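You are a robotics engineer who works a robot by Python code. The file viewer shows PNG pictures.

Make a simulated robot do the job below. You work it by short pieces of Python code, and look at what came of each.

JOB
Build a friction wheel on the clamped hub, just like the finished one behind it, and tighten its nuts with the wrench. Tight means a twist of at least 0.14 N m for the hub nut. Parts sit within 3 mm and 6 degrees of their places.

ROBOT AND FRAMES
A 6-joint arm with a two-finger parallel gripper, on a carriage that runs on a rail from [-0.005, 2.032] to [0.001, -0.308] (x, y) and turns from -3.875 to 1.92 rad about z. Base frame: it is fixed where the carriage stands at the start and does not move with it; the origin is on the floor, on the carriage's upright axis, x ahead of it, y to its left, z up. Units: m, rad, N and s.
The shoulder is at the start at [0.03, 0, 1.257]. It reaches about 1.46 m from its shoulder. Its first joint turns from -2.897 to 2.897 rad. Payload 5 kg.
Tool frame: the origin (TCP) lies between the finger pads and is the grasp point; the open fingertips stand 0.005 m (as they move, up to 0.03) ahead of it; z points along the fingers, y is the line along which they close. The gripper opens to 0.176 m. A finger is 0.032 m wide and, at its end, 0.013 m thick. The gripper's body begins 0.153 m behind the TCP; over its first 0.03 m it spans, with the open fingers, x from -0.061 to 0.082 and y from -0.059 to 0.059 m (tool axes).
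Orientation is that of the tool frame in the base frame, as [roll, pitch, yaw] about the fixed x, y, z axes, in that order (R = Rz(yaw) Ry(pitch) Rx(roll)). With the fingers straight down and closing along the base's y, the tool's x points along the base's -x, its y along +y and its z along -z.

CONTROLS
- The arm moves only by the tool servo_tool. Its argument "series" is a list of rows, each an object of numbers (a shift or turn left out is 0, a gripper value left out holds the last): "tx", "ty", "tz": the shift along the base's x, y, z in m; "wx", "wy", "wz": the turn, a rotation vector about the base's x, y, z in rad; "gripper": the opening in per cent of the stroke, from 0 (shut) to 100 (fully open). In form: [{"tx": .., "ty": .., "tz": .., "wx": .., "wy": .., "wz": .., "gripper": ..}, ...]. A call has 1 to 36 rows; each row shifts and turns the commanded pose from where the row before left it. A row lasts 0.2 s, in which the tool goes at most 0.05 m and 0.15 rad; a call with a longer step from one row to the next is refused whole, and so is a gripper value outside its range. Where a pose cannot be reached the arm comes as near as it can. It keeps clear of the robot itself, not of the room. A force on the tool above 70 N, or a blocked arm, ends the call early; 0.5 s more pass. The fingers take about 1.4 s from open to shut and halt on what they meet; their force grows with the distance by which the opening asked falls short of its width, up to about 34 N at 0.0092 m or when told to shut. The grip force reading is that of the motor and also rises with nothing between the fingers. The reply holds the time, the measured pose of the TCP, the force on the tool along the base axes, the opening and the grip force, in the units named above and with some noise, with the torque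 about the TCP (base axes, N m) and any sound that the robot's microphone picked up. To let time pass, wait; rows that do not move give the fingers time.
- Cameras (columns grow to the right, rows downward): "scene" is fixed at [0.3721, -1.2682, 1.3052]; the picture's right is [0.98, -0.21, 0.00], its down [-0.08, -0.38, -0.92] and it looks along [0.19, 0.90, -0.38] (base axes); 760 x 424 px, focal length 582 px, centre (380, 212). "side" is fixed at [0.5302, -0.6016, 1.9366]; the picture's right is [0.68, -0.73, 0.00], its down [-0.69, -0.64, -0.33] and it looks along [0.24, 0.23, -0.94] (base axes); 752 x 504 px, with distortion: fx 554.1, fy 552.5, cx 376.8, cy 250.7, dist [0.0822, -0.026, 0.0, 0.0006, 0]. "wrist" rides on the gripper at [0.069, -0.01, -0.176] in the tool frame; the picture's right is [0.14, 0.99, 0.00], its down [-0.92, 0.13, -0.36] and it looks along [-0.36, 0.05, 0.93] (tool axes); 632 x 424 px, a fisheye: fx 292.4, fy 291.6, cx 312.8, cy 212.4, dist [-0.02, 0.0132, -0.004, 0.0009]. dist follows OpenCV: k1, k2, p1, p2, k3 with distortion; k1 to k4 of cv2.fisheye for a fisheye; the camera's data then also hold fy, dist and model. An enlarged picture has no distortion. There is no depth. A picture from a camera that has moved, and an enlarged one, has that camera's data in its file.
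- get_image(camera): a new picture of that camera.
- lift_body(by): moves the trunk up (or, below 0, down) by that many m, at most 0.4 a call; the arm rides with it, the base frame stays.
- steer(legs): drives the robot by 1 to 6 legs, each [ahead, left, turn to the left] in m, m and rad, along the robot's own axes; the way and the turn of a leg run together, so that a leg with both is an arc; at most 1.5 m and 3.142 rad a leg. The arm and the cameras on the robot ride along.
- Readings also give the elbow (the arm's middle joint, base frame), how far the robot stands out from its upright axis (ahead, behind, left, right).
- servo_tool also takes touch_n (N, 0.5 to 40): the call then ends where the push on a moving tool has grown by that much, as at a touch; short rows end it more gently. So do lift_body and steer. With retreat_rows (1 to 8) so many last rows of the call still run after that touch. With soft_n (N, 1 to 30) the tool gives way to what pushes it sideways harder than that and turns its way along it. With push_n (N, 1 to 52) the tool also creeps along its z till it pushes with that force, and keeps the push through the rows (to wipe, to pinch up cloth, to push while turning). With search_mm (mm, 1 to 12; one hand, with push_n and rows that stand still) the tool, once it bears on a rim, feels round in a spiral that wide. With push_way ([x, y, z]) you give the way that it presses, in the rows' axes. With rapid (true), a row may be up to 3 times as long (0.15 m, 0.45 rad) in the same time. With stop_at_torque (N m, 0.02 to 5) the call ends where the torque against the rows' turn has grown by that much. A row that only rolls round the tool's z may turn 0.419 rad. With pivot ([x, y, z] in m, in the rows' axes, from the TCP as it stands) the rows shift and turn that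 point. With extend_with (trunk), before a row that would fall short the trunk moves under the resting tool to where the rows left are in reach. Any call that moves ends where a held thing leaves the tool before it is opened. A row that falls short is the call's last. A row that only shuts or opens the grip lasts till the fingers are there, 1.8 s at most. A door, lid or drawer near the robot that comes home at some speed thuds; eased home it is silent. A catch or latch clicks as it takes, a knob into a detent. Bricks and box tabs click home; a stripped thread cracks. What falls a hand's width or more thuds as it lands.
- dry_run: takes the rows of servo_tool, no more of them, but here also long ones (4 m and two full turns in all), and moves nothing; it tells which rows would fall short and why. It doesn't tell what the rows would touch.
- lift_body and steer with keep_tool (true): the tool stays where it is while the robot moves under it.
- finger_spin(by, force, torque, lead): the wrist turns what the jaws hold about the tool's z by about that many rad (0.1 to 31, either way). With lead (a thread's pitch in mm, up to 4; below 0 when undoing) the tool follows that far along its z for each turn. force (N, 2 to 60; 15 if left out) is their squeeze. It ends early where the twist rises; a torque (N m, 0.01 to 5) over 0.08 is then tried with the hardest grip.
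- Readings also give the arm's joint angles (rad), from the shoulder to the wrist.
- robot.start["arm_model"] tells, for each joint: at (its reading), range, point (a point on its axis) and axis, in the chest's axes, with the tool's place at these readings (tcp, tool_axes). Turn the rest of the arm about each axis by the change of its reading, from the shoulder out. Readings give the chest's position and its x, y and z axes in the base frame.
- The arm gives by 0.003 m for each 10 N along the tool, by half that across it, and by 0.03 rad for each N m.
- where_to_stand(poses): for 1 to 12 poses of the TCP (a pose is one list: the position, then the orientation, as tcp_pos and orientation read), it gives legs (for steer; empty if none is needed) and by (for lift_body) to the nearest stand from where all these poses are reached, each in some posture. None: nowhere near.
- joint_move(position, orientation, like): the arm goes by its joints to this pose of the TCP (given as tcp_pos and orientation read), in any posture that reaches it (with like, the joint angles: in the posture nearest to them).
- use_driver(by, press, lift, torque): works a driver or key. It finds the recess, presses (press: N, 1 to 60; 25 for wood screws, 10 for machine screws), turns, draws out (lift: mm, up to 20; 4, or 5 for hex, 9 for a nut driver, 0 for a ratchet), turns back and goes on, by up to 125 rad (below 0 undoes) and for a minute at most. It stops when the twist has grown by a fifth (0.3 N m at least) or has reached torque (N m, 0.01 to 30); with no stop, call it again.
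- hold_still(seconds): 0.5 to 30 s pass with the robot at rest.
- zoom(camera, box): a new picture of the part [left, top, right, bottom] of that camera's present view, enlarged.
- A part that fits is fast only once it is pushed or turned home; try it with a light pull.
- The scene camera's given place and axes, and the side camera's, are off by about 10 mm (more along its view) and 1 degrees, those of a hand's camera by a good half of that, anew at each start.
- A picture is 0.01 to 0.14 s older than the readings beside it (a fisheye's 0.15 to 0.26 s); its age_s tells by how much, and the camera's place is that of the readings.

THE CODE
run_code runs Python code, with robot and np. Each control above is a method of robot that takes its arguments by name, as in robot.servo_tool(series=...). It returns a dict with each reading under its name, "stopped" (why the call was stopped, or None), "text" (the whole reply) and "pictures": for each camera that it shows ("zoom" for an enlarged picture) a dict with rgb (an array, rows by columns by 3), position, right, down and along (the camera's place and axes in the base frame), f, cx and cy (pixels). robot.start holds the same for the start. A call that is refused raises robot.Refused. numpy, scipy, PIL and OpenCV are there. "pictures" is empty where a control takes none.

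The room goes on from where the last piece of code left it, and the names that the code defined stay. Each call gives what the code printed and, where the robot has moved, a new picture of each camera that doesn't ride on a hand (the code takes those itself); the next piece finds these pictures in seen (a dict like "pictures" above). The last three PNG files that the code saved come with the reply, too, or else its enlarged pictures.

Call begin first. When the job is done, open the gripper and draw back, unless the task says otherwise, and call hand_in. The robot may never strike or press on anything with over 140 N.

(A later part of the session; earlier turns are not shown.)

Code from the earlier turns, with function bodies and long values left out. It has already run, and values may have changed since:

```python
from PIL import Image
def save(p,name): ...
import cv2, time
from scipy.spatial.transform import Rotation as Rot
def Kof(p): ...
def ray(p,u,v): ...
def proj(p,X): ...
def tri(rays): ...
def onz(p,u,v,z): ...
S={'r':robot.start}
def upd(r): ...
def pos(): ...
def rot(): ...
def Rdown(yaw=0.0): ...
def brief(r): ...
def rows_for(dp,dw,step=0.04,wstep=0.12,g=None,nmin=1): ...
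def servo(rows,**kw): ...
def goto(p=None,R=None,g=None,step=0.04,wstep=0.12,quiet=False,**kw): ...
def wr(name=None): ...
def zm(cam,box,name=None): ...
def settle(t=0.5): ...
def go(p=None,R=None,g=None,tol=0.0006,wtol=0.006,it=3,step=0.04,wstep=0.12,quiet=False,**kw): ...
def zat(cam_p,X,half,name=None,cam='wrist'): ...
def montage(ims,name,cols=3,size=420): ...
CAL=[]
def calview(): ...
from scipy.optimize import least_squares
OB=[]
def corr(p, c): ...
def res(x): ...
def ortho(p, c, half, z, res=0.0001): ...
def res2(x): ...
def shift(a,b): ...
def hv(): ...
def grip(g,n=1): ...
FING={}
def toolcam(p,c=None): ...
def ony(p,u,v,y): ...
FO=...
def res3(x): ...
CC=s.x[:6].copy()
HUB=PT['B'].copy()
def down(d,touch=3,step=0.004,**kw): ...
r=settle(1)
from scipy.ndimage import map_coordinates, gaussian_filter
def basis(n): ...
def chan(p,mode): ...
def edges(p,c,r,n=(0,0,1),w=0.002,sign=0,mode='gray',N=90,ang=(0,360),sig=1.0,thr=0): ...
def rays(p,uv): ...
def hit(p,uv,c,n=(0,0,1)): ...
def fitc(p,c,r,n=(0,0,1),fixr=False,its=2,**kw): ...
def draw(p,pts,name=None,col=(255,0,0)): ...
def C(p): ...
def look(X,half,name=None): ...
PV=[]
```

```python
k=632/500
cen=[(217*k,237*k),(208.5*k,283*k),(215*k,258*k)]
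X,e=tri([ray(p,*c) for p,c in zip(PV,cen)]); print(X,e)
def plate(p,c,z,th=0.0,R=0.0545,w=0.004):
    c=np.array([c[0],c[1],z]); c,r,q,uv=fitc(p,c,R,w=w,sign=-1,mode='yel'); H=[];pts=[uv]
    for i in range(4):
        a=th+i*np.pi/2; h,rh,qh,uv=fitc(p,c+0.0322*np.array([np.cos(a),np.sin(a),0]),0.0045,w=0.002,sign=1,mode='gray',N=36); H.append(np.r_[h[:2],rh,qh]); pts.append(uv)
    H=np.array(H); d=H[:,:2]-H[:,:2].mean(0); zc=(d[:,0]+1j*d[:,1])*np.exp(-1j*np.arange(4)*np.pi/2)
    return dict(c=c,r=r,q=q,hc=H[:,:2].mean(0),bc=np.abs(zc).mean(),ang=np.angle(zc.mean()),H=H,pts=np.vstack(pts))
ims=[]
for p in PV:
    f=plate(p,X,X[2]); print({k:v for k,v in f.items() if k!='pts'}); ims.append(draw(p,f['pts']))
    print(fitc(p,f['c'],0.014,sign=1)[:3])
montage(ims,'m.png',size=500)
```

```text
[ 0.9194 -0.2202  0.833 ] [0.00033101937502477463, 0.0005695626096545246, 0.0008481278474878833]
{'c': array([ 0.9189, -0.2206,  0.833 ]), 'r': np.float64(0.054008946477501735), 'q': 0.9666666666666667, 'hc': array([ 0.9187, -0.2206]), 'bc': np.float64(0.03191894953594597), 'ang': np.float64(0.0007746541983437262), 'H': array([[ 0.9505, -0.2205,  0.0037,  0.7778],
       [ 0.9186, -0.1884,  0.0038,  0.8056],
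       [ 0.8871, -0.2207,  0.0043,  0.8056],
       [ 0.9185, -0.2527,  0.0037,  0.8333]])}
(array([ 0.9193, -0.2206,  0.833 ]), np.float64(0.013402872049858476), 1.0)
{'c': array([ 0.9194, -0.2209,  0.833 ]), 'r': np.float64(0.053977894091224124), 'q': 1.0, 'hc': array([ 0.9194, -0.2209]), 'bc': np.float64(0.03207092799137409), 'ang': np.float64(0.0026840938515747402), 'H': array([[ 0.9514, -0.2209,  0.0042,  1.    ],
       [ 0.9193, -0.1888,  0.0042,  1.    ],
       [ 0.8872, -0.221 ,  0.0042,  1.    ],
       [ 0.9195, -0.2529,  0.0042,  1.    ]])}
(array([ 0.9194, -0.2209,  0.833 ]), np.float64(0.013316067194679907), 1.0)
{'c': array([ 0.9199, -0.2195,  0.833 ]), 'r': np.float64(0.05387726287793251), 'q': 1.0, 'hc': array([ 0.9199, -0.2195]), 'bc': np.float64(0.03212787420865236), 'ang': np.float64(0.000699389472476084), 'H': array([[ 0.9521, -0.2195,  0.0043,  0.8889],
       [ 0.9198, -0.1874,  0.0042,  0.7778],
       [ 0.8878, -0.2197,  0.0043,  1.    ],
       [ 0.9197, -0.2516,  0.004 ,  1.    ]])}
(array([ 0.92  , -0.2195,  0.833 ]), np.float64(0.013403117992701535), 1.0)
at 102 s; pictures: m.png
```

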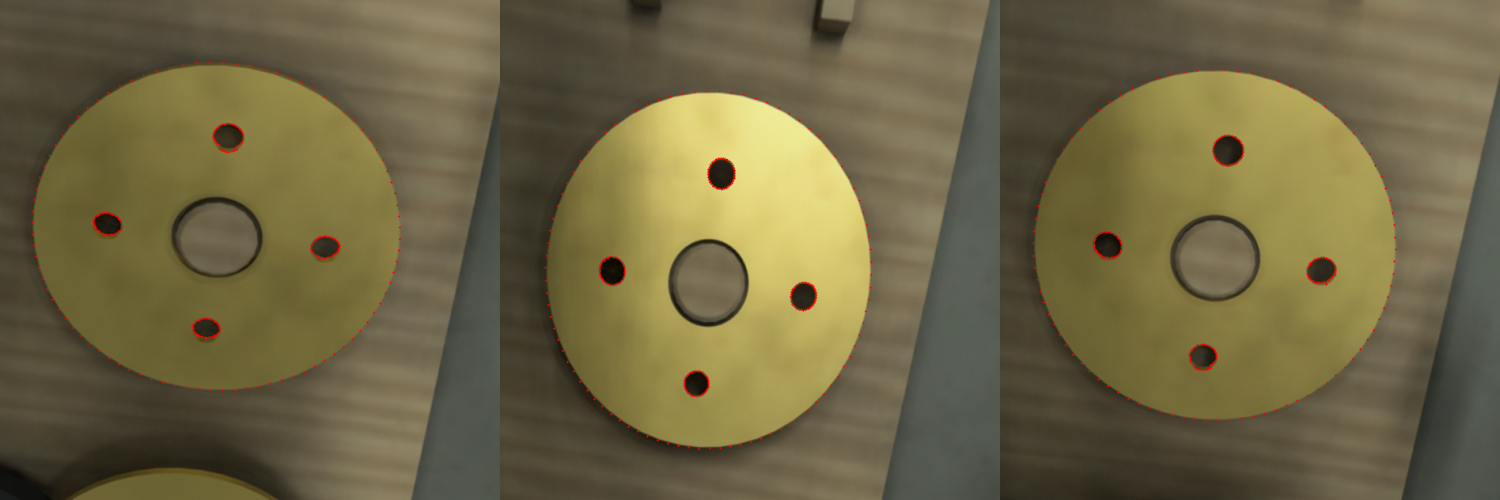

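```python
for z in (0.855,0.858,0.861):
    cs=np.array([np.r_[fitc(C(p),[HUB[0],HUB[1],z],0.042,w=0.004,sign=-1,ang=(-100,100) if k<3 else (0,360))[0][:2]] for k,p in enumerate(CAL)])
    print(z,(cs-[fitc(C(p),HUB,0.013,w=0.002,sign=0)[0][:2] for p in CAL]).round(4).T)
print([fitc(C(p),HUB,0.013,w=0.002,sign=0)[1:3] for p in CAL])
P1=np.array([0.9195,-0.220,0.833])
go([P1[0],P1[1],0.875],Rdown(0),g=70,it=1)
r=servo(rows_for(np.array([P1[0],P1[1],0.848])-pos(),np.zeros(3),step=0.005),touch_n=4); settle(); brief(S['r'])
p=look(P1,0.075); f=plate(p,P1,P1[2]); print(f['c'],f['r'],f['ang'],f['c']-pos()); draw(p,f['pts'],'z1.png')
```

```text
0.855 [[ 0.0011 -0.0002  0.0019 -0.0004 -0.0009  0.0004  0.0012  0.0007 -0.0003 -0.0009]
 [ 0.0005  0.0004  0.0002  0.001   0.0005  0.0008 -0.0004 -0.0011 -0.0011 -0.0006]]
0.858 [[ 0.0001 -0.0003  0.0003 -0.0003 -0.0003 -0.      0.0003  0.0003  0.0001 -0.0001]
 [ 0.0003  0.0002  0.0002  0.0002  0.0001  0.0002  0.     -0.0002 -0.0004 -0.0003]]
0.861 [[-0.001  -0.0004 -0.0013 -0.0002  0.0003 -0.0005 -0.0006 -0.      0.0005  0.0006]
 [ 0.      0.      0.0002 -0.0006 -0.0004 -0.0004  0.0004  0.0007  0.0004 -0.    ]]
[(np.float64(0.012954038751508665), 1.0), (np.float64(0.012927148911200004), 0.9333333333333333), (np.float64(0.01296589465711205), 0.9888888888888889), (np.float64(0.012741523660551615), 0.9550561797752809), (np.float64(0.012660052107247877), 0.8777777777777778), (np.float64(0.012925504622902552), 1.0), (np.float64(0.012970820903201542), 1.0), (np.float64(0.012982686774987675), 0.9775280898876404), (np.float64(0.012915516242949137), 0.9213483146067416), (np.float64(0.012784878434658262), 0.9555555555555556)]
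t 104.5 p [0.9189, -0.2202, 0.8764] o [-3.136, -0.001, 3.138] F [-0.8, 0.3, -0.2] T [0.0, -0.03, -0.02] open 0.1228 gf 0.0 stop None 
t 106.6 p [0.9188, -0.222, 0.847] o [-3.136, -0.001, 3.138] F [-0.3, 0.5, -0.1] T [-0.01, 0.04, 0.01] open 0.1228 gf 0.1 stop None 
[ 0.9205 -0.2198  0.833 ] 0.05421697458684434 0.0028957948171441294 [ 0.0017  0.0022 -0.014 ]
at 107 s; pictures: scene, side, z1.png
```

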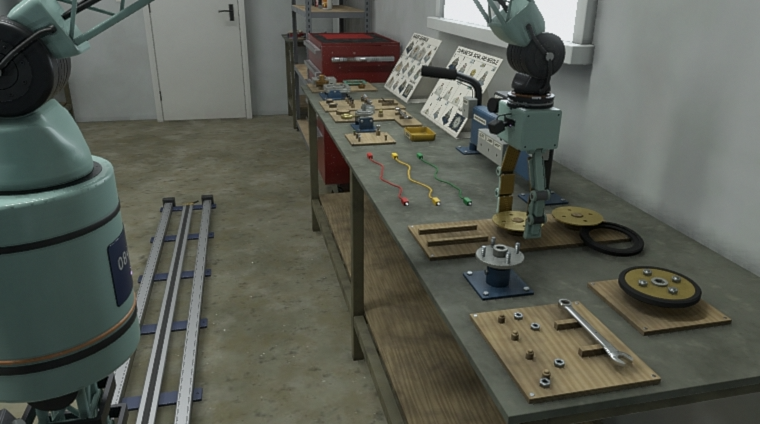

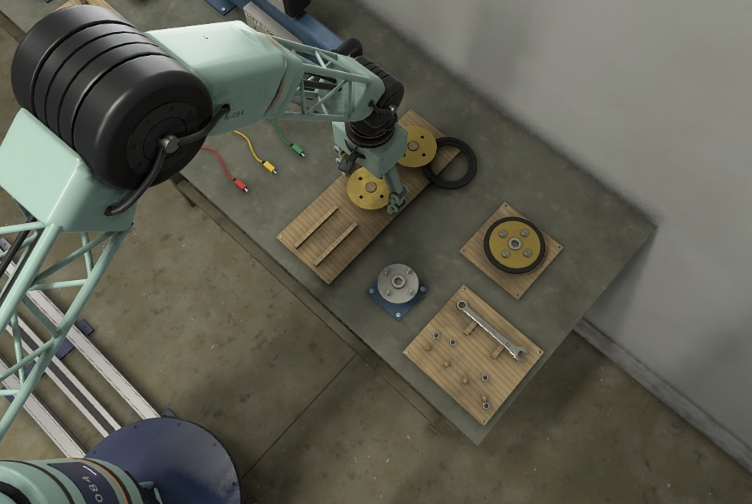

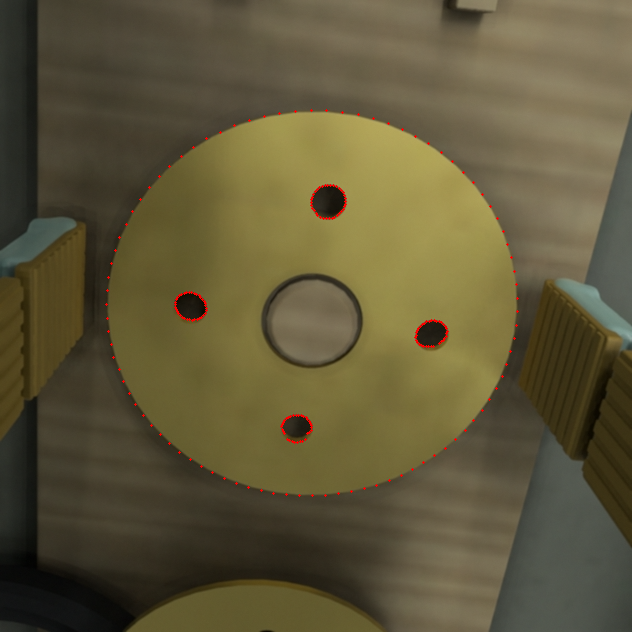

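```python
def nudge(dp,R=None,**kw):
    dw=np.zeros(3) if R is None else (R*rot().inv()).as_rotvec()
    r=servo(rows_for(np.array(dp,float),dw,step=0.005),**kw)
    if r['stopped']: brief(r)
    settle(); return r
for i in range(4):
    e=f['c']-pos(); e[2]=0
    if np.linalg.norm(e)<0.0005: break
    nudge(e*0.9,Rdown(0) if i==0 else None)
    p=look(P1,0.075); f=plate(p,P1,P1[2]); print(f['c']-pos(),f['ang'],S['r']['orientation'])
r=grip(63.5); brief(r); r=grip(55); brief(r); r=settle(); brief(r); print(r['mean force'])
p=look(P1,0.075); f=plate(p,P1,P1[2]); print(f['c']-pos(),f['ang'],f['r'])
```

```text
[ 0.0002 -0.0009 -0.0134] 4.715024853788133e-06 [3.136, 0.004, -3.136]
[ 0.     -0.0009 -0.0134] -0.0008251980586555438 [3.136, 0.004, -3.136]
[ 0.0012 -0.0017 -0.014 ] -0.0001493444449391441 [3.136, 0.004, -3.136]
[-0.0019 -0.0006 -0.0149] 0.0021717391251645855 [3.136, 0.004, -3.136]
t 111.0 p [0.922, -0.2212, 0.848] o [3.136, 0.004, -3.136] F [0.3, 0.9, 1.2] T [0.01, -0.02, 0.0] open 0.1119 gf 0.0 stop None 
t 111.9 p [0.9215, -0.2213, 0.8475] o [3.136, 0.003, -3.137] F [1.2, 0.0, -0.2] T [0.08, -0.18, 0.0] open 0.1048 gf 27.1 stop None 
t 112.4 p [0.9212, -0.2213, 0.8475] o [3.136, 0.003, -3.137] F [0.0, -0.8, 0.8] T [0.05, 0.0, 0.02] open 0.1048 gf 27.0 stop None 
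[-0.05, 0.08, -0.03]
[-0.0007 -0.0004 -0.0145] 0.0032885385764628893 0.05383459626275073
at 112 s; pictures: scene, side, 226_zoom.png, 230_zoom.png, 235_zoom.png
```

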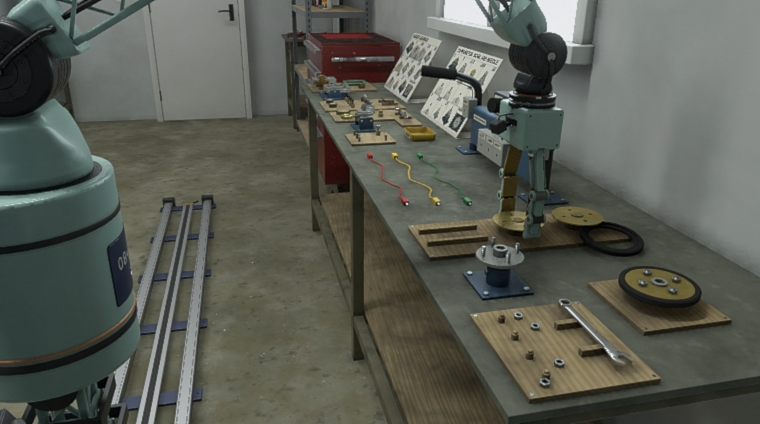

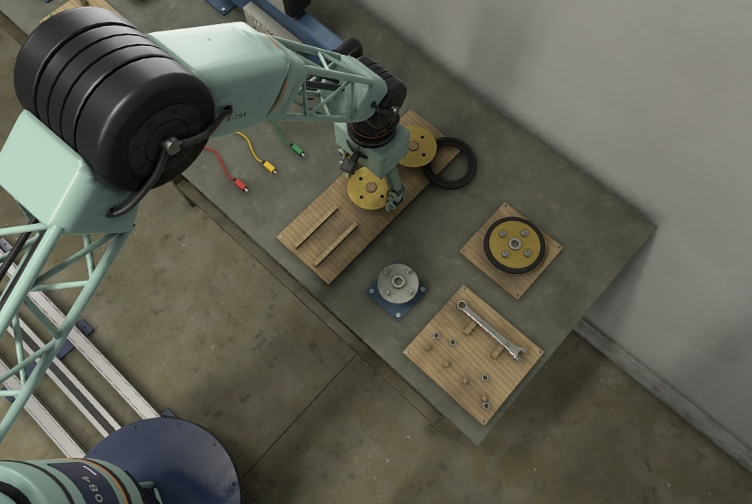

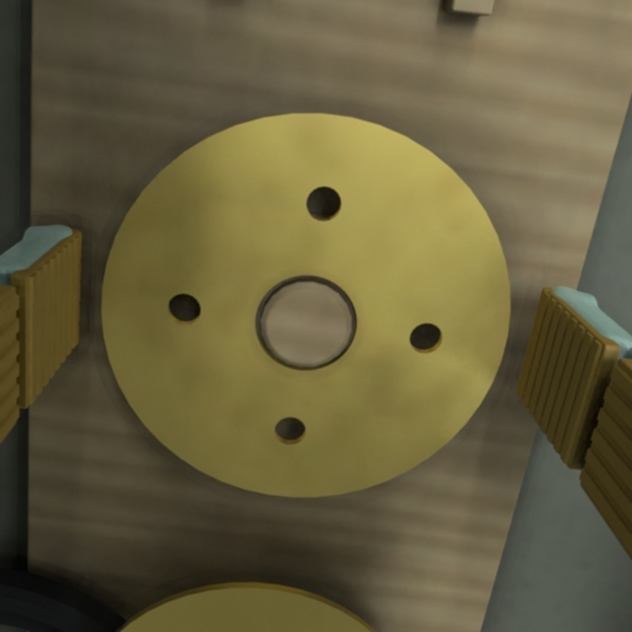

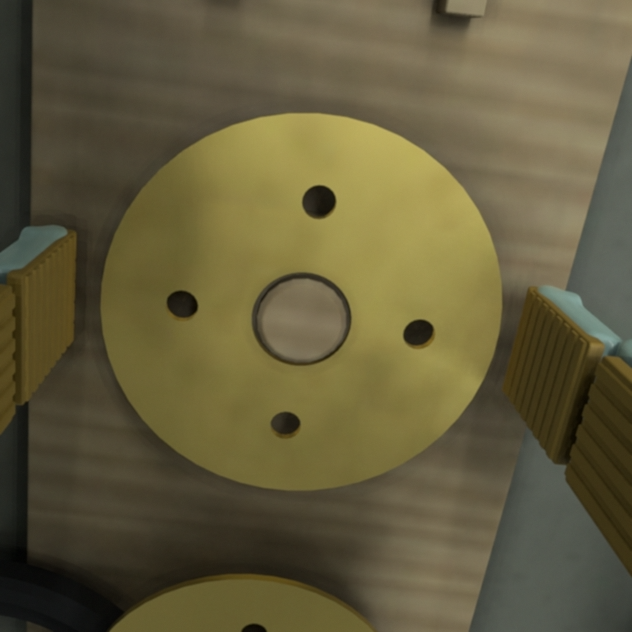

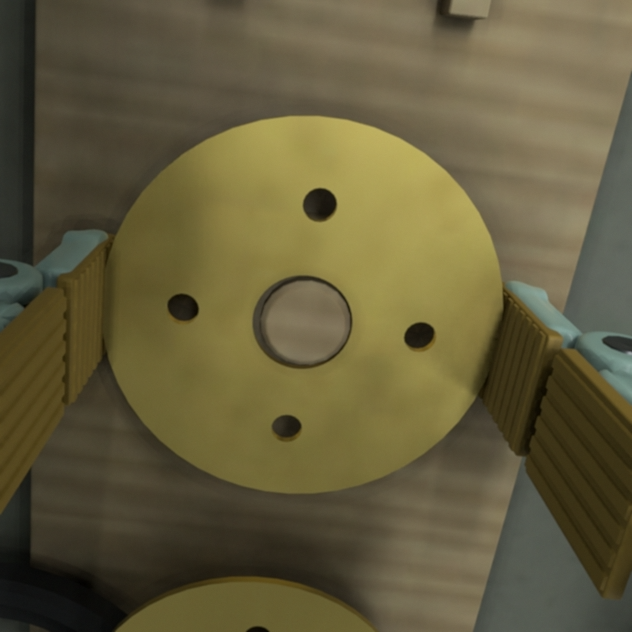

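```python
r=servo(rows_for(np.array([0,0,0.02]),np.zeros(3),step=0.004)); brief(r)
goto(pos()+[0,0,0.07])
go([0.89,-0.415,0.935],Rdown(0),it=0)
w=wr('w.png')
HREF=look([0.785,-0.415,0.84],0.065,'z1.png')
p=look(pos()+[0,0,-0.0145],0.075); f=plate(p,pos(),pos()[2]-0.0145); print(f['c']-pos(),f['ang'],f['r'],f['q'],f['hc']-pos()[:2],f['bc']); draw(p,f['pts'],'z2.png')
```

```text
t 113.8 p [0.9207, -0.2215, 0.8671] o [3.136, 0.003, -3.137] F [-0.6, -0.3, -1.9] T [0.02, -0.03, 0.02] open 0.1048 gf 27.1 stop None 
t 115.4 p [0.9215, -0.2223, 0.9369] o [3.136, 0.003, -3.137] F [0.4, -0.4, -2.1] T [0.04, -0.02, 0.0] open 0.1048 gf 26.8 stop None 
t 117.4 p [0.8915, -0.4155, 0.9347] o [-3.137, -0.008, -3.142] F [-0.3, 0.7, -2.2] T [0.0, 0.04, 0.03] open 0.1048 gf 26.5 stop None 
[-0.0019  0.0002 -0.0145] -0.00426986831717726 0.053667361587382174 0.8488372093023255 [-0.0016  0.0003] 0.032150831455669465
at 117 s; pictures: scene, side, w.png, z1.png, z2.png
```

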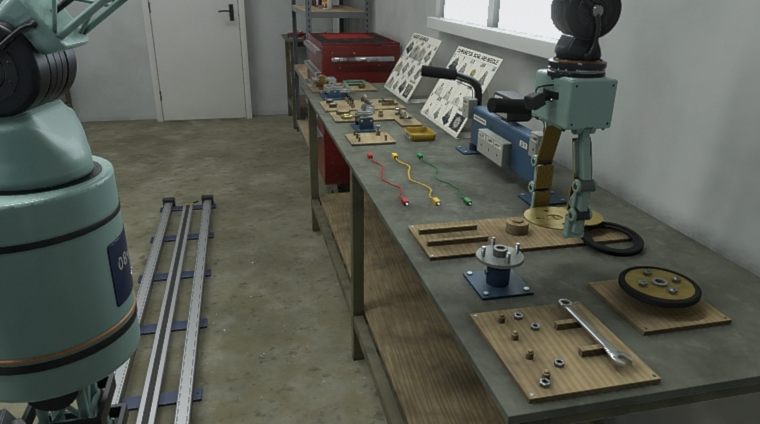

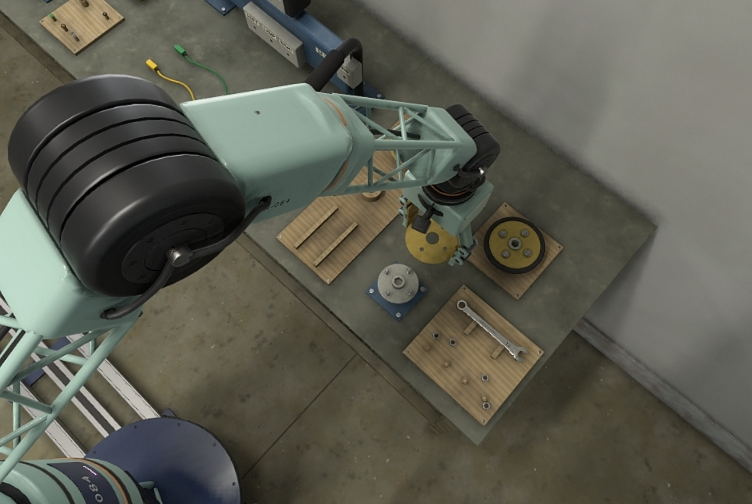

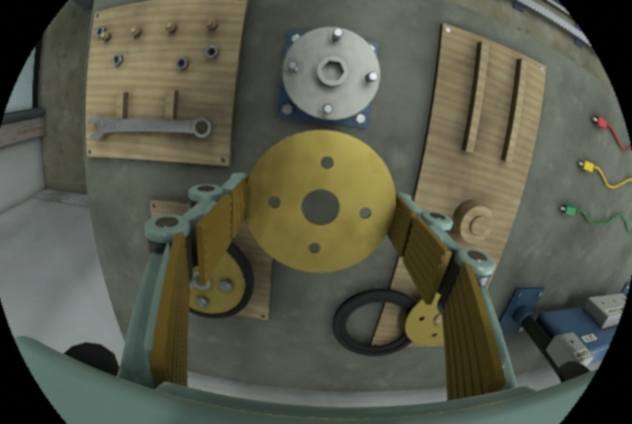

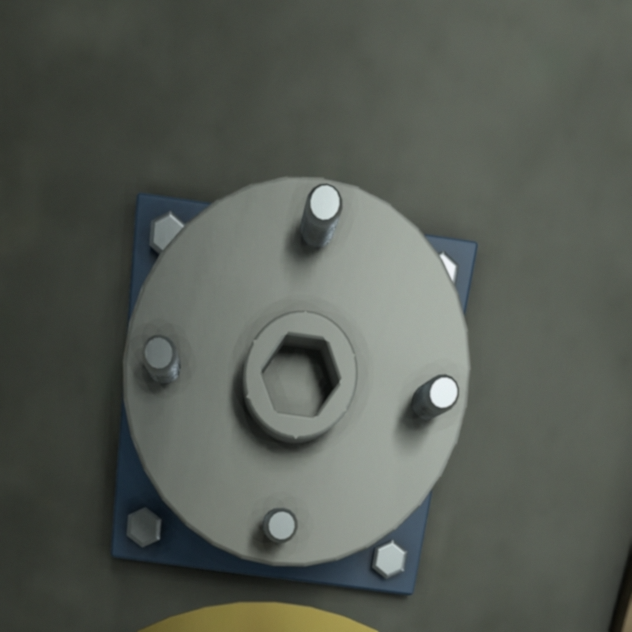

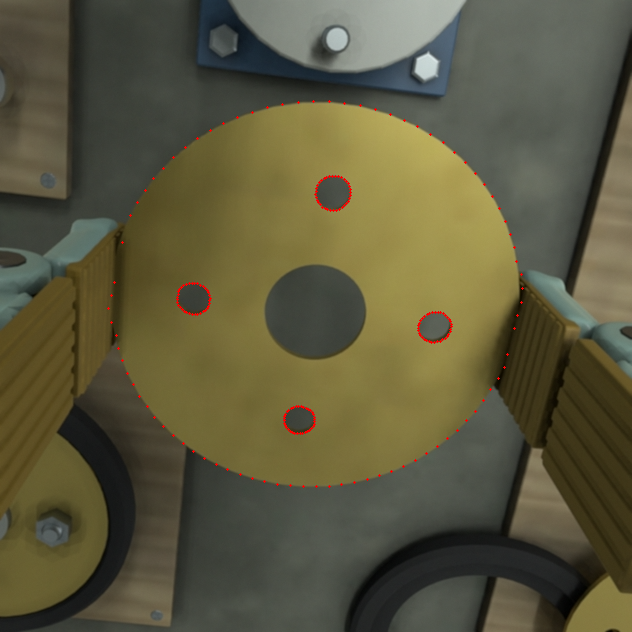

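```python
_chan=chan
def chan(p,mode):
    if mode=='blue':
        I=p['rgb'].astype(float); return 200*(I[...,2]-I[...,0])/(I.mean(2)+25)
    return _chan(p,mode)
def segedges(p,A,B,nrm,w=0.003,sign=0,mode='gray',N=30,sig=1.0,thr=0,I=None):
    I=gaussian_filter(chan(p,mode),sig) if I is None else I; H,W=I.shape; out=[]; rr=np.linspace(-w,w,61)
    for t in np.linspace(0,1,N):
        uv=proj(p,np.array(A)*(1-t)+np.array(B)*t+np.outer(rr,nrm))
        if uv.min()<2 or uv[:,0].max()>W-3 or uv[:,1].max()>H-3: continue
        v=map_coordinates(I,[uv[:,1],uv[:,0]],order=3,prefilter=False); g=np.gradient(v)/np.linalg.norm(uv[1]-uv[0])
        g=np.abs(g) if sign==0 else g*sign; k=g.argmax()
        if 0<k<60 and g[k]>thr: out.append(uv[k])
    return np.array(out).reshape(-1,2)
def bolt(p,c,z,w=0.002):
    return fitc(p,[c[0],c[1],z],0.0053,w=w,sign=1,mode='blue' if False else 'nblue',N=36)
_chan2=chan
def chan(p,mode):
    if mode=='nblue': return -_chan2(p,'blue')
    return _chan2(p,mode)
# side edges of the base: look at them in views whose camera is inside the slab between the two edges
ALLV=[C(p) for p in CAL]+[HREF]
for p in ALLV:
    b=fitc(p,HUB,0.013,w=0.003,sign=0)[0]; row=[]
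    for nx,ny in[(-1,0),(0,1),(1,0),(0,-1)]:
        n=np.array([nx,ny,0.]);t=np.array([-ny,nx,0.]); m=np.array([b[0],b[1],0.804])+n*0.046
        uv=segedges(p,m-t*0.043,m+t*0.043,n,sign=-1,mode='blue',thr=10)
        if len(uv)<4: row.append('   --   '); continue
        d=(hit(p,uv,[0,0,0.804])-b)@n; row.append('%.1f(%d,%.0f)'%(np.median(d)*1e3,len(uv),((p['position']-b)@n)*1e3))
    print(b,row)
```

```text
[ 0.7897 -0.416   0.8733] ['48.5(30,81)', '48.5(12,-17)', '   --   ', '47.4(25,17)']
[ 0.7914 -0.415   0.8733] ['48.7(12,9)', '48.9(7,-14)', '47.8(10,-9)', '47.6(23,14)']
[ 0.7898 -0.4151  0.8733] ['   --   ', '48.3(19,-0)', '   --   ', '47.5(19,0)']
[ 0.7918 -0.4157  0.8733] ['48.8(12,-8)', '   --   ', '47.5(20,8)', '48.3(28,67)']
[ 0.79   -0.4139  0.8733] ['48.3(6,-46)', '47.5(6,-39)', '47.8(20,46)', '48.6(23,39)']
[ 0.7893 -0.4159  0.8733] ['48.7(23,47)', '48.1(9,-61)', '47.5(7,-47)', '48.0(24,61)']
[ 0.7894 -0.4161  0.8733] ['48.2(29,71)', '48.7(22,32)', '   --   ', '47.4(9,-32)']
[ 0.7887 -0.4155  0.8733] ['47.5(30,28)', '48.6(30,72)', '   --   ', '   --   ']
[ 0.7883 -0.4151  0.8733] ['47.5(9,-31)', '47.7(21,60)', '48.7(16,31)', '   --   ']
[ 0.7904 -0.4143  0.8733] ['48.0(4,-59)', '47.5(28,20)', '48.5(7,59)', '48.7(10,-20)']
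[ 0.7898 -0.4168  0.8733] ['48.6(6,-33)', '48.7(13,-14)', '47.6(30,33)', '47.5(23,14)']
at 117 s; pictures: none, as the robot has not moved
```

```python
def raw(p):  # undo the correction on a corrected picture
    A=np.c_[p['right'],p['down'],p['along']]@Rot.from_rotvec(CC[3:6]).as_matrix().T
    q=dict(p); q['right'],q['down'],q['along']=A.T; q['position']=p['position']-A@CC[:3]; return q
RAWV=[raw(p) for p in ALLV]
ED=[]
for p in ALLV:
    b,rb,q,uvb=fitc(p,HUB,0.013,w=0.003,sign=0)
    cdir=np.degrees(np.arctan2(*(b-p['position'])[[1,0]]))
    c2,r2,q2,uvf=fitc(p,[b[0],b[1],0.8585],0.0425,w=0.002,sign=-1,N=120)
    L=[]
    for nx,ny in[(-1,0),(0,1),(1,0),(0,-1)]:
        n=np.array([nx,ny,0.]);t=np.array([-ny,nx,0.]); m=np.array([b[0],b[1],0.804])+n*0.048
        uv=segedges(p,m-t*0.044,m+t*0.044,n,w=0.0015,sign=-1,mode='blue',thr=10,N=50)
        if len(uv)>=4: L.append((n,uv,((p['position']-b)@n)>0.048))
    ED.append((uvb,uvf,L)); print(rb,r2,q2)
def perturb(p,v):
    q=dict(p); Rv=Rot.from_rotvec(v[3:]); piv=p['tcp']+[0,0,0.33]
    q['position']=piv+Rv.apply(p['position']-piv)+v[:3]
    for k in('right','down','along'): q[k]=Rv.apply(p[k])
    return q
def res4(x):
    c=x[:6];zt=x[6:9];hw=x[9]; hx,hy,zb,zf,zs,rb,rf,hb,th,zst,bc=x[10:21]; PVs=x[21:].reshape(-1,6); out=[c[:3]/0.005,c[3:]/0.01]
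    for k,(p,(uvb,uvf,L),v) in enumerate(zip(RAWV,ED,PVs)):
        q=perturb(corr(p,c),v); out+= [v[:3]/0.0007,v[3:]/0.0015]
        out.append((np.linalg.norm(hit(q,uvb,[0,0,zb])[:,:2]-[hx,hy],axis=1)-rb)/0.0003)
        out.append((np.linalg.norm(hit(q,uvf,[0,0,zf])[:,:2]-[hx,hy],axis=1)-rf)/0.0004)
        for n,uv,bot in L:
            n2=Rot.from_euler('z',th).apply(n); out.append(((hit(q,uv,[0,0,zs-0.006*bot])-[hx,hy,0])@n2-hb)/0.0003)
        if k<10:
            for kk,nm,u,vv in OB:
                if kk==k and nm[0]=='S':
                    a=th+{'Sxp':0,'Syp':1,'Sxm':2,'Sym':3}[nm]*np.pi/2
                    out.append((proj(q,[hx+bc*np.cos(a),hy+bc*np.sin(a),zst])[0]-[u,vv])/1.5)
    for (g,L,Rr),z_ in zip(FO,zt):
        w,z,op=FING[g]; q=toolcam(z,c)
        for sgn,pts in((-1,L),(1,Rr)):
            for sx,uv in zip((1,-1),pts): out.append((proj(q,[sx*hw,sgn*op/2,z_])[0]-uv)/1.5)
    return np.concatenate(out)
x0=np.r_[CC,0.0206,0.0237,0.0272,0.0157,0.79,-0.4152,0.8733,0.8585,0.804,0.013,0.0425,0.048,0,0.877,0.032,np.zeros(6*len(RAWV))]
s=least_squares(res4,x0,x_scale=0.001,loss='soft_l1',max_nfev=30)
print(s.x[:10]);print(s.x[10:21]);print((s.x[21:].reshape(-1,6)*1e3).round(1)); print(s.fun[-22:].round(1)); S4=s
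```

```text
0.012954582617492412 0.04170179971497215 0.940677966101695
0.01292687864374785 0.04203812508247036 0.944954128440367
0.012963622167099443 0.041640846873616445 0.9495798319327731
0.012745173089667269 0.041846517303712014 0.9152542372881356
0.012659822519687829 0.041730374225031064 0.8290598290598291
0.012923369973332948 0.04177995792139854 0.9416666666666667
0.01297111092684419 0.04185688938595438 0.9576271186440678
0.012983442965149772 0.04187258533247473 0.9537037037037037
0.01291619630389023 0.04178131872257207 0.9099099099099099
0.01278565129905849 0.04194855381692035 0.868421052631579
0.01248519018081729 0.041801272900081926 0.940677966101695
[-0.005  -0.0019 -0.0002 -0.0041 -0.0061  0.0134  0.0193  0.0224  0.0255  0.0157]
[ 0.7897 -0.4154  0.8768  0.8628  0.8102  0.0127  0.0413  0.0473  0.0005  0.8801  0.0317]
[[ 0.3  0.2  0.4  2.   0.1 -0. ]
 [-2.3 -0.3 -0.7  0.4 -0.6 -0.5]
 [ 1.  -0.2  0.1  1.6  1.5 -0.2]
 [-2.2  1.3  0.1 -1.9  0.4  0.7]
 [ 0.5 -2.   0.4  1.2  3.   0.7]
 [-1.1  0.3 -1.2  1.9 -1.7 -1.4]
 [ 0.8  1.  -0.3 -0.9 -0.3  0.1]
 [ 0.4 -0.2 -0.2 -0.3 -2.8 -0.7]
 [ 1.4 -0.7  0.4 -0.1 -0.1 -0.2]
 [-1.3 -0.5 -0.2 -2.4 -0.7  0. ]
 [-0.2  1.1  0.5  1.6  2.3  1.1]]
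[-0.4  0.4 -1.9 -0.5  0.3 -1.1 -0.2 -0.1 -0.6  0.5 -1.  -1.  -0.6 -0.4 -0.5  0.7  1.   2.1 -0.2 -1.6 -0.4  0.1]
at 117 s; pictures: none, as the robot has not moved
```

```python
def res5(x): return np.r_[res4(x),np.repeat([(x[20]-0.032)/1e-4,(x[17]-0.048)/1e-4,(x[16]-0.0419)/1e-4],40)]
s=least_squares(res5,S4.x,x_scale=0.001,loss='soft_l1',max_nfev=30)
print(s.x[:10]);print(s.x[10:21]); S5=s
CC=s.x[:6].copy(); HUB=np.array([s.x[10],s.x[11],s.x[12]]); ZF,ZS,ZST=s.x[13],s.x[14],s.x[19]
def baseloc(p,guess=None,dbg=None):
    # apparent hub centre and turn from the blue base's edges
    g=np.r_[(HUB if guess is None else guess)[:2],0.0]; I=gaussian_filter(chan(p,'blue'),1.0)
    for w in(0.004,0.0012):
        D=[]
        for nx,ny in[(-1,0),(0,1),(1,0),(0,-1)]:
            n=Rot.from_euler('z',g[2]).apply([nx,ny,0.]);t=np.array([-n[1],n[0],0.]); bot=((p['position']-HUB)@n)>0.048; z=ZS-0.006*bot
            m=np.array([g[0],g[1],z])+n*0.048
            uv=segedges(p,m-t*0.045,m+t*0.045,n,w=w,sign=-1,thr=8,N=60,I=I)
            if len(uv):
                P=hit(p,uv,[0,0,z]); inn=proj(p,P-n*0.001); ou=proj(p,P+n*0.001)
                ok=(map_coordinates(I,inn[:,::-1].T,order=1)>25)&(np.abs(map_coordinates(I,ou[:,::-1].T,order=1))<30)
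                for a,b in zip(P[ok],uv[ok]): D.append((nx,ny,a[0],a[1],b[0],b[1]))
        D=np.array(D)
        def f(x):
            c,s_=np.cos(x[2]),np.sin(x[2]); n=np.c_[c*D[:,0]-s_*D[:,1],s_*D[:,0]+c*D[:,1]]
            return np.r_[((D[:,2:4]-x[:2])*n).sum(1)-0.048,x[2]*0.02]
        s=least_squares(f,g,loss='cauchy',f_scale=0.0002,x_scale=[0.001,0.001,0.02]); g=s.x
    if dbg: draw(p,D[:,4:],dbg)
    return g,(int((D[:,0]!=0).sum()),int((D[:,1]!=0).sum()))
for p in RAWV:
    p=C(p); g,n=baseloc(p); print(g,n,(g[:2]-fitc(p,HUB,0.013,w=0.003,sign=0)[0][:2])*1e3)
go([HUB[0]+0.001,HUB[1],0.915],Rdown(0),it=1)
p=look(pos()+[-0.02,0,-0.0145],0.075); f=plate(p,pos(),pos()[2]-0.0145); print(f['c']-pos(),f['ang'],f['r'],f['q'],f['hc']-pos()[:2],f['bc'])
print(baseloc(p,dbg='z1.png'))
```

```text
[-0.0051 -0.0019 -0.0004 -0.0035 -0.0061  0.0135  0.0195  0.0227  0.026   0.0157]
[ 0.7899 -0.4154  0.8735  0.8593  0.8056  0.0129  0.0419  0.048   0.0005  0.8771  0.032 ]
[ 0.7904 -0.4163  0.0011] (64, 70) [ 0.1579 -0.0944]
[ 0.7915 -0.4152  0.0014] (64, 72) [-0.2327 -0.0727]
[ 0.7912 -0.416   0.0011] (60, 70) [ 0.2842 -0.1462]
[ 0.792 -0.415  0.   ] (67, 60) [-0.0253  0.2428]
[ 0.79   -0.4135 -0.0002] (53, 56) [ 0.1729 -0.0185]
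[ 0.7905 -0.416   0.0026] (69, 65) [-0.1306 -0.1394]
[ 0.7896 -0.4164  0.0014] (60, 66) [-0.0961  0.1524]
[ 0.7884 -0.4159  0.0022] (64, 65) [-0.2264  0.042 ]
[ 0.7879 -0.4153  0.0002] (47, 42) [ 0.0175 -0.0839]
[ 0.7899 -0.414   0.0004] (20, 72) [-0.095  0.147]
[ 0.7901 -0.4169 -0.0013] (80, 73) [ 0.0581 -0.1366]
t 120.4 p [0.7908, -0.4163, 0.9153] o [-3.135, 0.006, 3.141] F [-0.6, -0.3, -1.2] T [0.0, 0.03, 0.03] open 0.1048 gf 27.0 stop None 
[ 0.0002 -0.0019 -0.0145] -0.002912007016386288 0.0538814751300485 0.7906976744186046 [ 0.0003 -0.0016] 0.03222817946983812
(array([ 0.7903, -0.4183,  0.001 ]), (60, 21))
at 120 s; pictures: scene, side, z1.png
```

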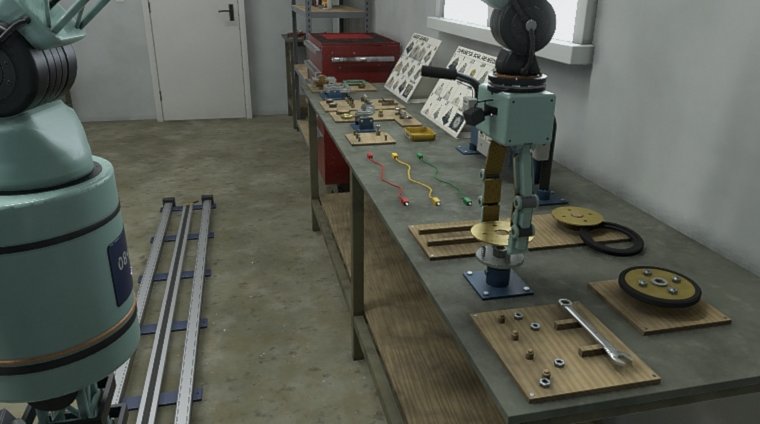

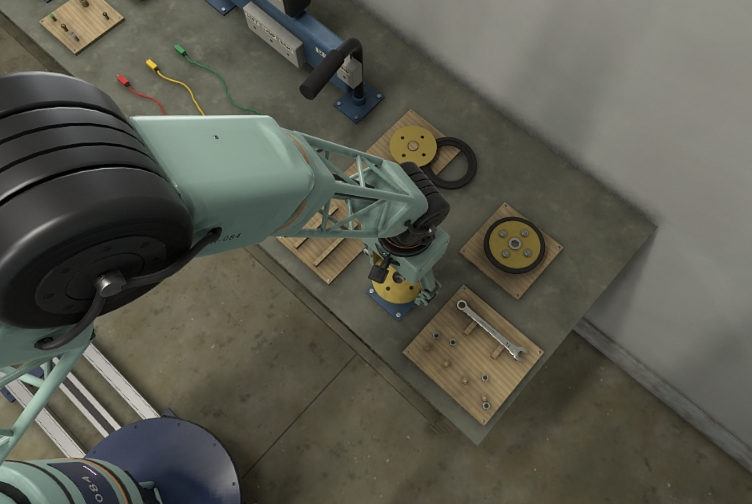

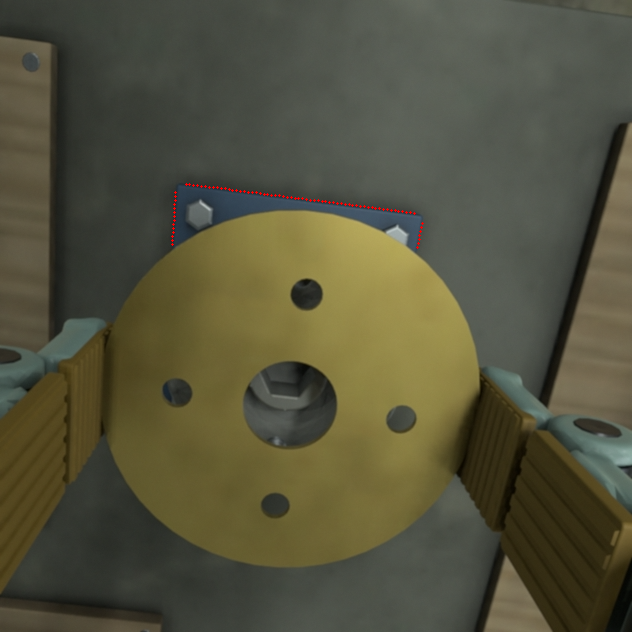

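```python
def plate_err(dz=0.0145,name=None):
    p=look(pos()+[-0.02,0,-dz],0.07); f=plate(p,pos(),pos()[2]-dz); g,n=baseloc(p)
    if name: save(p,name)
    c=(f['c'][:2]+f['hc'])/2
    return np.r_[g[:2]-c,0],g[2]-f['ang'],f,p
servo(rows_for(np.array([0,0,0.897-pos()[2]]),np.zeros(3),step=0.004),touch_n=3); settle(); brief(S['r'])
for i in range(8):
    e,a,f,p=plate_err(name='z1.png'); print(i,(e*1e3).round(2),round(a,4),pos(),S['r']['orientation'],S['r']['joint angles'])
    if np.linalg.norm(e)<0.0004 and abs(a)<0.008: break
    servo([dict(tx=e[0]*0.7,ty=e[1]*0.7,wz=float(a*0.7 if abs(a)>0.004 else 0))]); settle()
```

```text
t 122.4 p [0.7935, -0.4166, 0.896] o [-3.137, 0.006, 3.141] F [0.4, 0.1, -0.4] T [0.01, 0.0, 0.0] open 0.1048 gf 27.0 stop None 
0 [-2.37 -0.17  0.  ] 0.0032 [ 0.7935 -0.4166  0.896 ] [-3.137, 0.006, 3.141] [0.211, 0.789, 0.0, 1.799, -0.007, 0.548, -0.204]
1 [-0.64 -0.15  0.  ] 0.0036 [ 0.7915 -0.417   0.8976] [-3.137, 0.006, 3.141] [0.211, 0.787, 0.0, 1.805, -0.007, 0.546, -0.204]
2 [ 0.31 -0.45  0.  ] 0.0035 [ 0.7902 -0.4145  0.8971] [-3.137, 0.006, 3.141] [0.211, 0.785, 0.0, 1.806, -0.007, 0.543, -0.204]
3 [-0.98  0.48  0.  ] 0.0035 [ 0.7916 -0.4174  0.8958] [-3.135, 0.006, 3.141] [0.213, 0.787, 0.0, 1.805, -0.007, 0.545, -0.204]
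4 [0.57 0.39 0.  ] 0.0031 [ 0.7912 -0.4164  0.8974] [-3.137, 0.006, 3.141] [0.213, 0.787, 0.0, 1.806, -0.007, 0.543, -0.204]
5 [0.63 0.38 0.  ] 0.0035 [ 0.7912 -0.4164  0.8974] [-3.137, 0.006, 3.141] [0.213, 0.787, 0.0, 1.806, -0.007, 0.543, -0.204]
6 [ 0.31 -0.39  0.  ] 0.0034 [ 0.7894 -0.4153  0.8967] [-3.137, 0.006, 3.141] [0.211, 0.787, 0.0, 1.806, -0.007, 0.543, -0.204]
7 [ 0.27 -0.37  0.  ] 0.0037 [ 0.7894 -0.4152  0.8967] [-3.137, 0.006, 3.141] [0.211, 0.787, 0.0, 1.806, -0.007, 0.543, -0.204]
at 129 s; pictures: scene, side, z1.png
```

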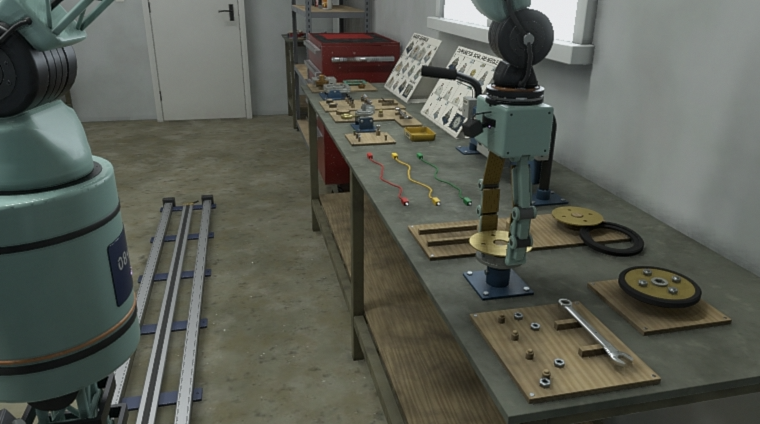

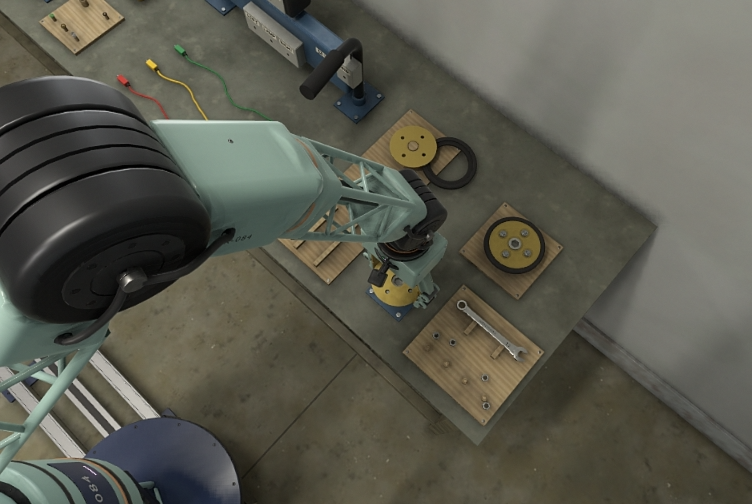

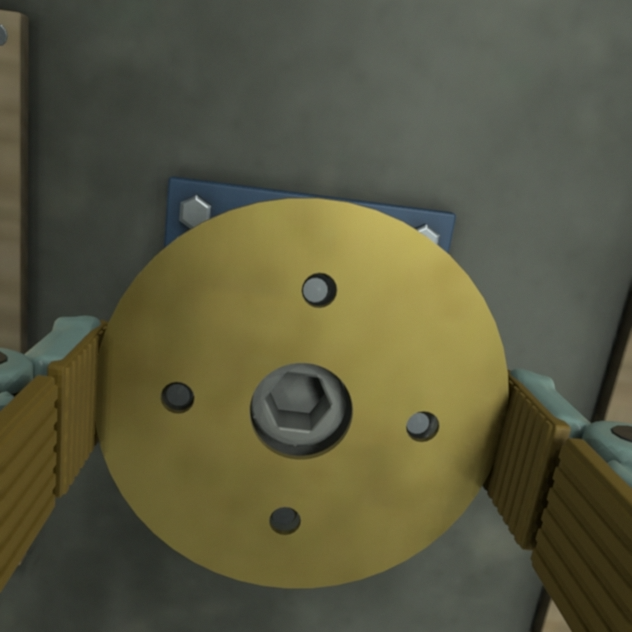

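```python
def mf():
    r=settle(0.6); return np.array(r['mean force'])
for i in range(3):
    r=servo([dict(tz=-0.001)]*3,touch_n=5); F=mf()
    e,a,f,p=plate_err(name='z1.png'); print(i,r['stopped'],(e*1e3).round(2),round(a,4),pos(),F)
    if r['stopped']: break
```

```text
0 None [-0.59 -0.33  0.  ] 0.0034 [ 0.7913 -0.4152  0.8935] [ 0.14 -0.03 -1.33]
1 None [-0.61  0.22  0.  ] 0.0034 [ 0.7915 -0.4165  0.8911] [ 0.05 -0.03 -1.27]
2 None [-0.63  0.46  0.  ] -0.0017 [ 0.7902 -0.4163  0.8887] [ 0.13  0.01 -1.52]
at 134 s; pictures: scene, side, z1.png
```

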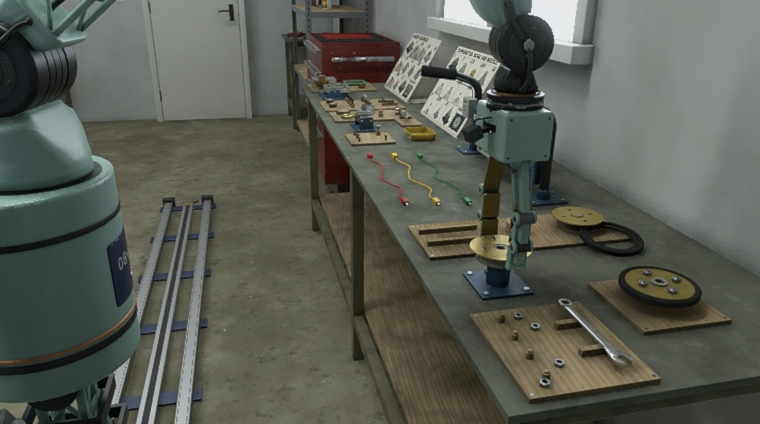

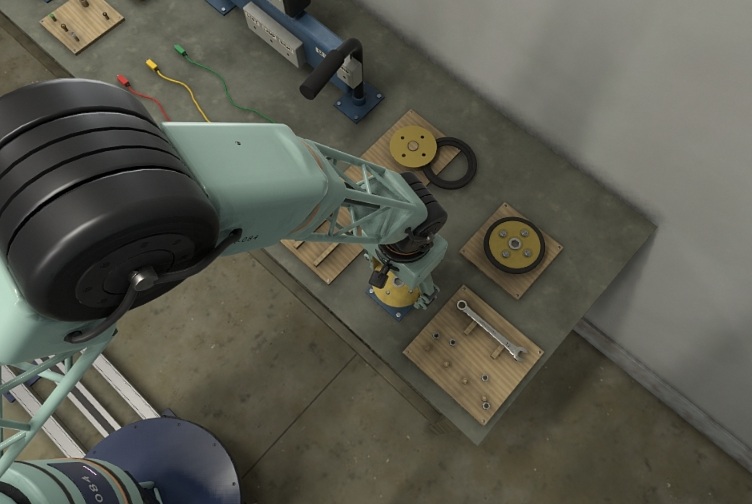

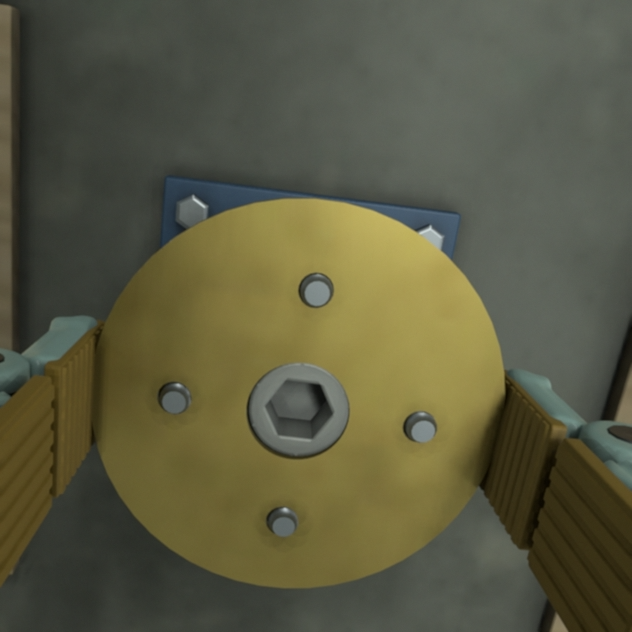

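```python
r=servo([dict(tz=-0.0015)]*12,touch_n=6); F=mf(); brief(r); print(F,pos())
e,a,f,p=plate_err(name='z1.png'); zm('scene',[460,215,560,300],'z2.png')
```

```text
t 136.8 p [0.791, -0.4163, 0.876] o [-3.137, 0.004, 3.141] F [0.2, -0.1, -0.1] T [0.04, 0.01, 0.05] open 0.1048 gf 26.7 stop stopped in row 10: the force on the tool changed by as much as was asked; the commanded pose now lies on the row's line, as far along as the tool got 
[ 0.62 -0.3   0.35] [ 0.791  -0.4163  0.876 ]
at 137 s; pictures: scene, side, z1.png, z2.png
```

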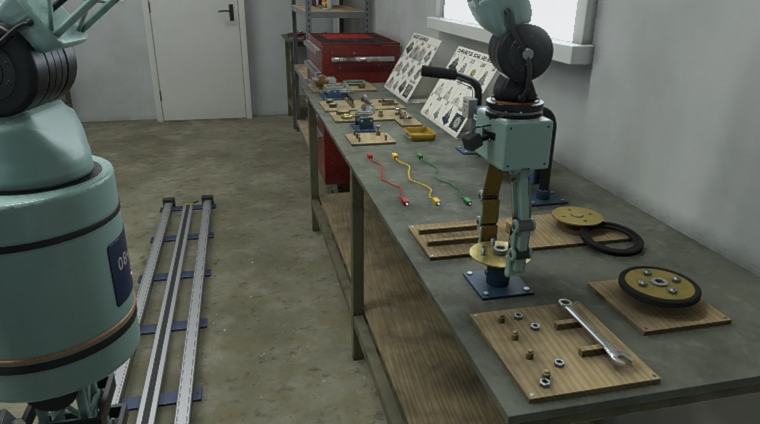

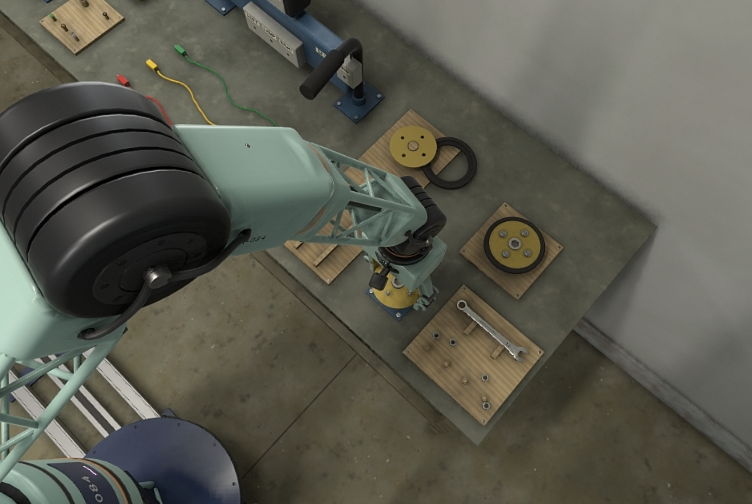

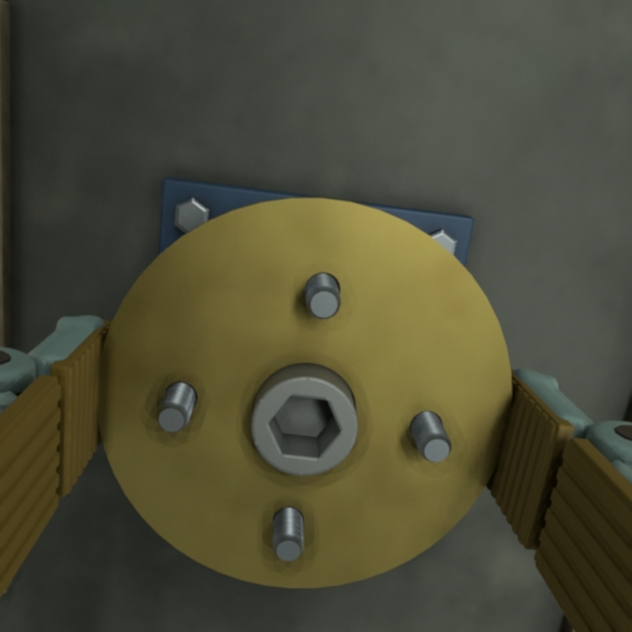

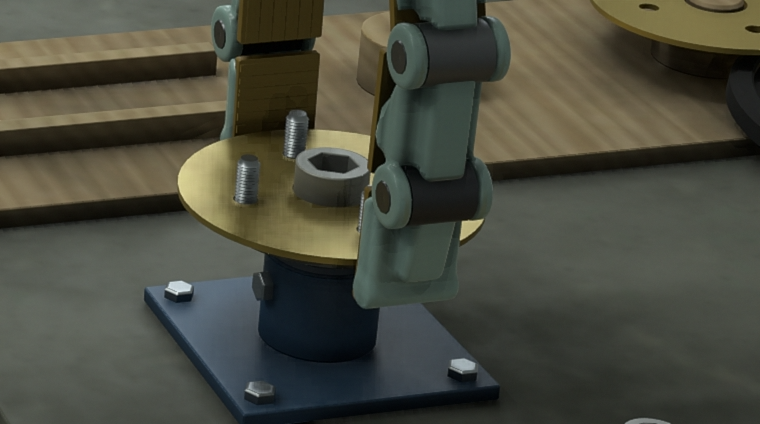

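```python
r=grip(72); brief(r)
goto(pos()+[0,0,0.08],step=0.02)
zm('scene',[460,215,560,300],'z1.png')
RG=[]
for p,yaw in [([1.04,-0.30,0.93],0),([1.095,-0.38,0.93],np.pi/2),([1.095,-0.30,0.90],np.pi/2)]:
    go(p,Rdown(yaw),g=88,it=0); RG.append(look([1.095,-0.30,0.815],0.085))
def bright(I,gain=2.5): return np.clip(255*(I/255.*gain)**0.8,0,255).astype(np.uint8)
montage([bright(p['rgb'],1.8) for p in RG],'m.png',size=632,cols=2)
```

```text
t 138.2 p [0.791, -0.4162, 0.876] o [-3.137, 0.006, 3.141] F [0.1, -0.9, -0.7] T [-0.01, 0.03, 0.02] open 0.1267 gf 0.1 stop None 
t 139.5 p [0.7908, -0.4171, 0.9534] o [-3.138, 0.007, -3.141] F [0.1, 0.0, -0.3] T [0.01, 0.06, 0.01] open 0.1266 gf 0.1 stop None 
t 141.9 p [1.0397, -0.2984, 0.9329] o [-3.14, -0.004, -3.141] F [0.5, -0.9, -0.3] T [-0.02, 0.04, 0.01] open 0.1542 gf 0.0 stop None 
t 145.6 p [1.0944, -0.3795, 0.9299] o [-3.141, -0.002, -1.573] F [-0.1, 0.5, 0.3] T [0.01, 0.0, -0.02] open 0.1542 gf 0.2 stop None 
t 147.1 p [1.0962, -0.3011, 0.9009] o [-3.14, -0.002, -1.573] F [-0.3, 0.4, 0.5] T [-0.02, 0.0, 0.01] open 0.1542 gf 0.0 stop None
at 147 s; pictures: scene, side, z1.png, m.png
```

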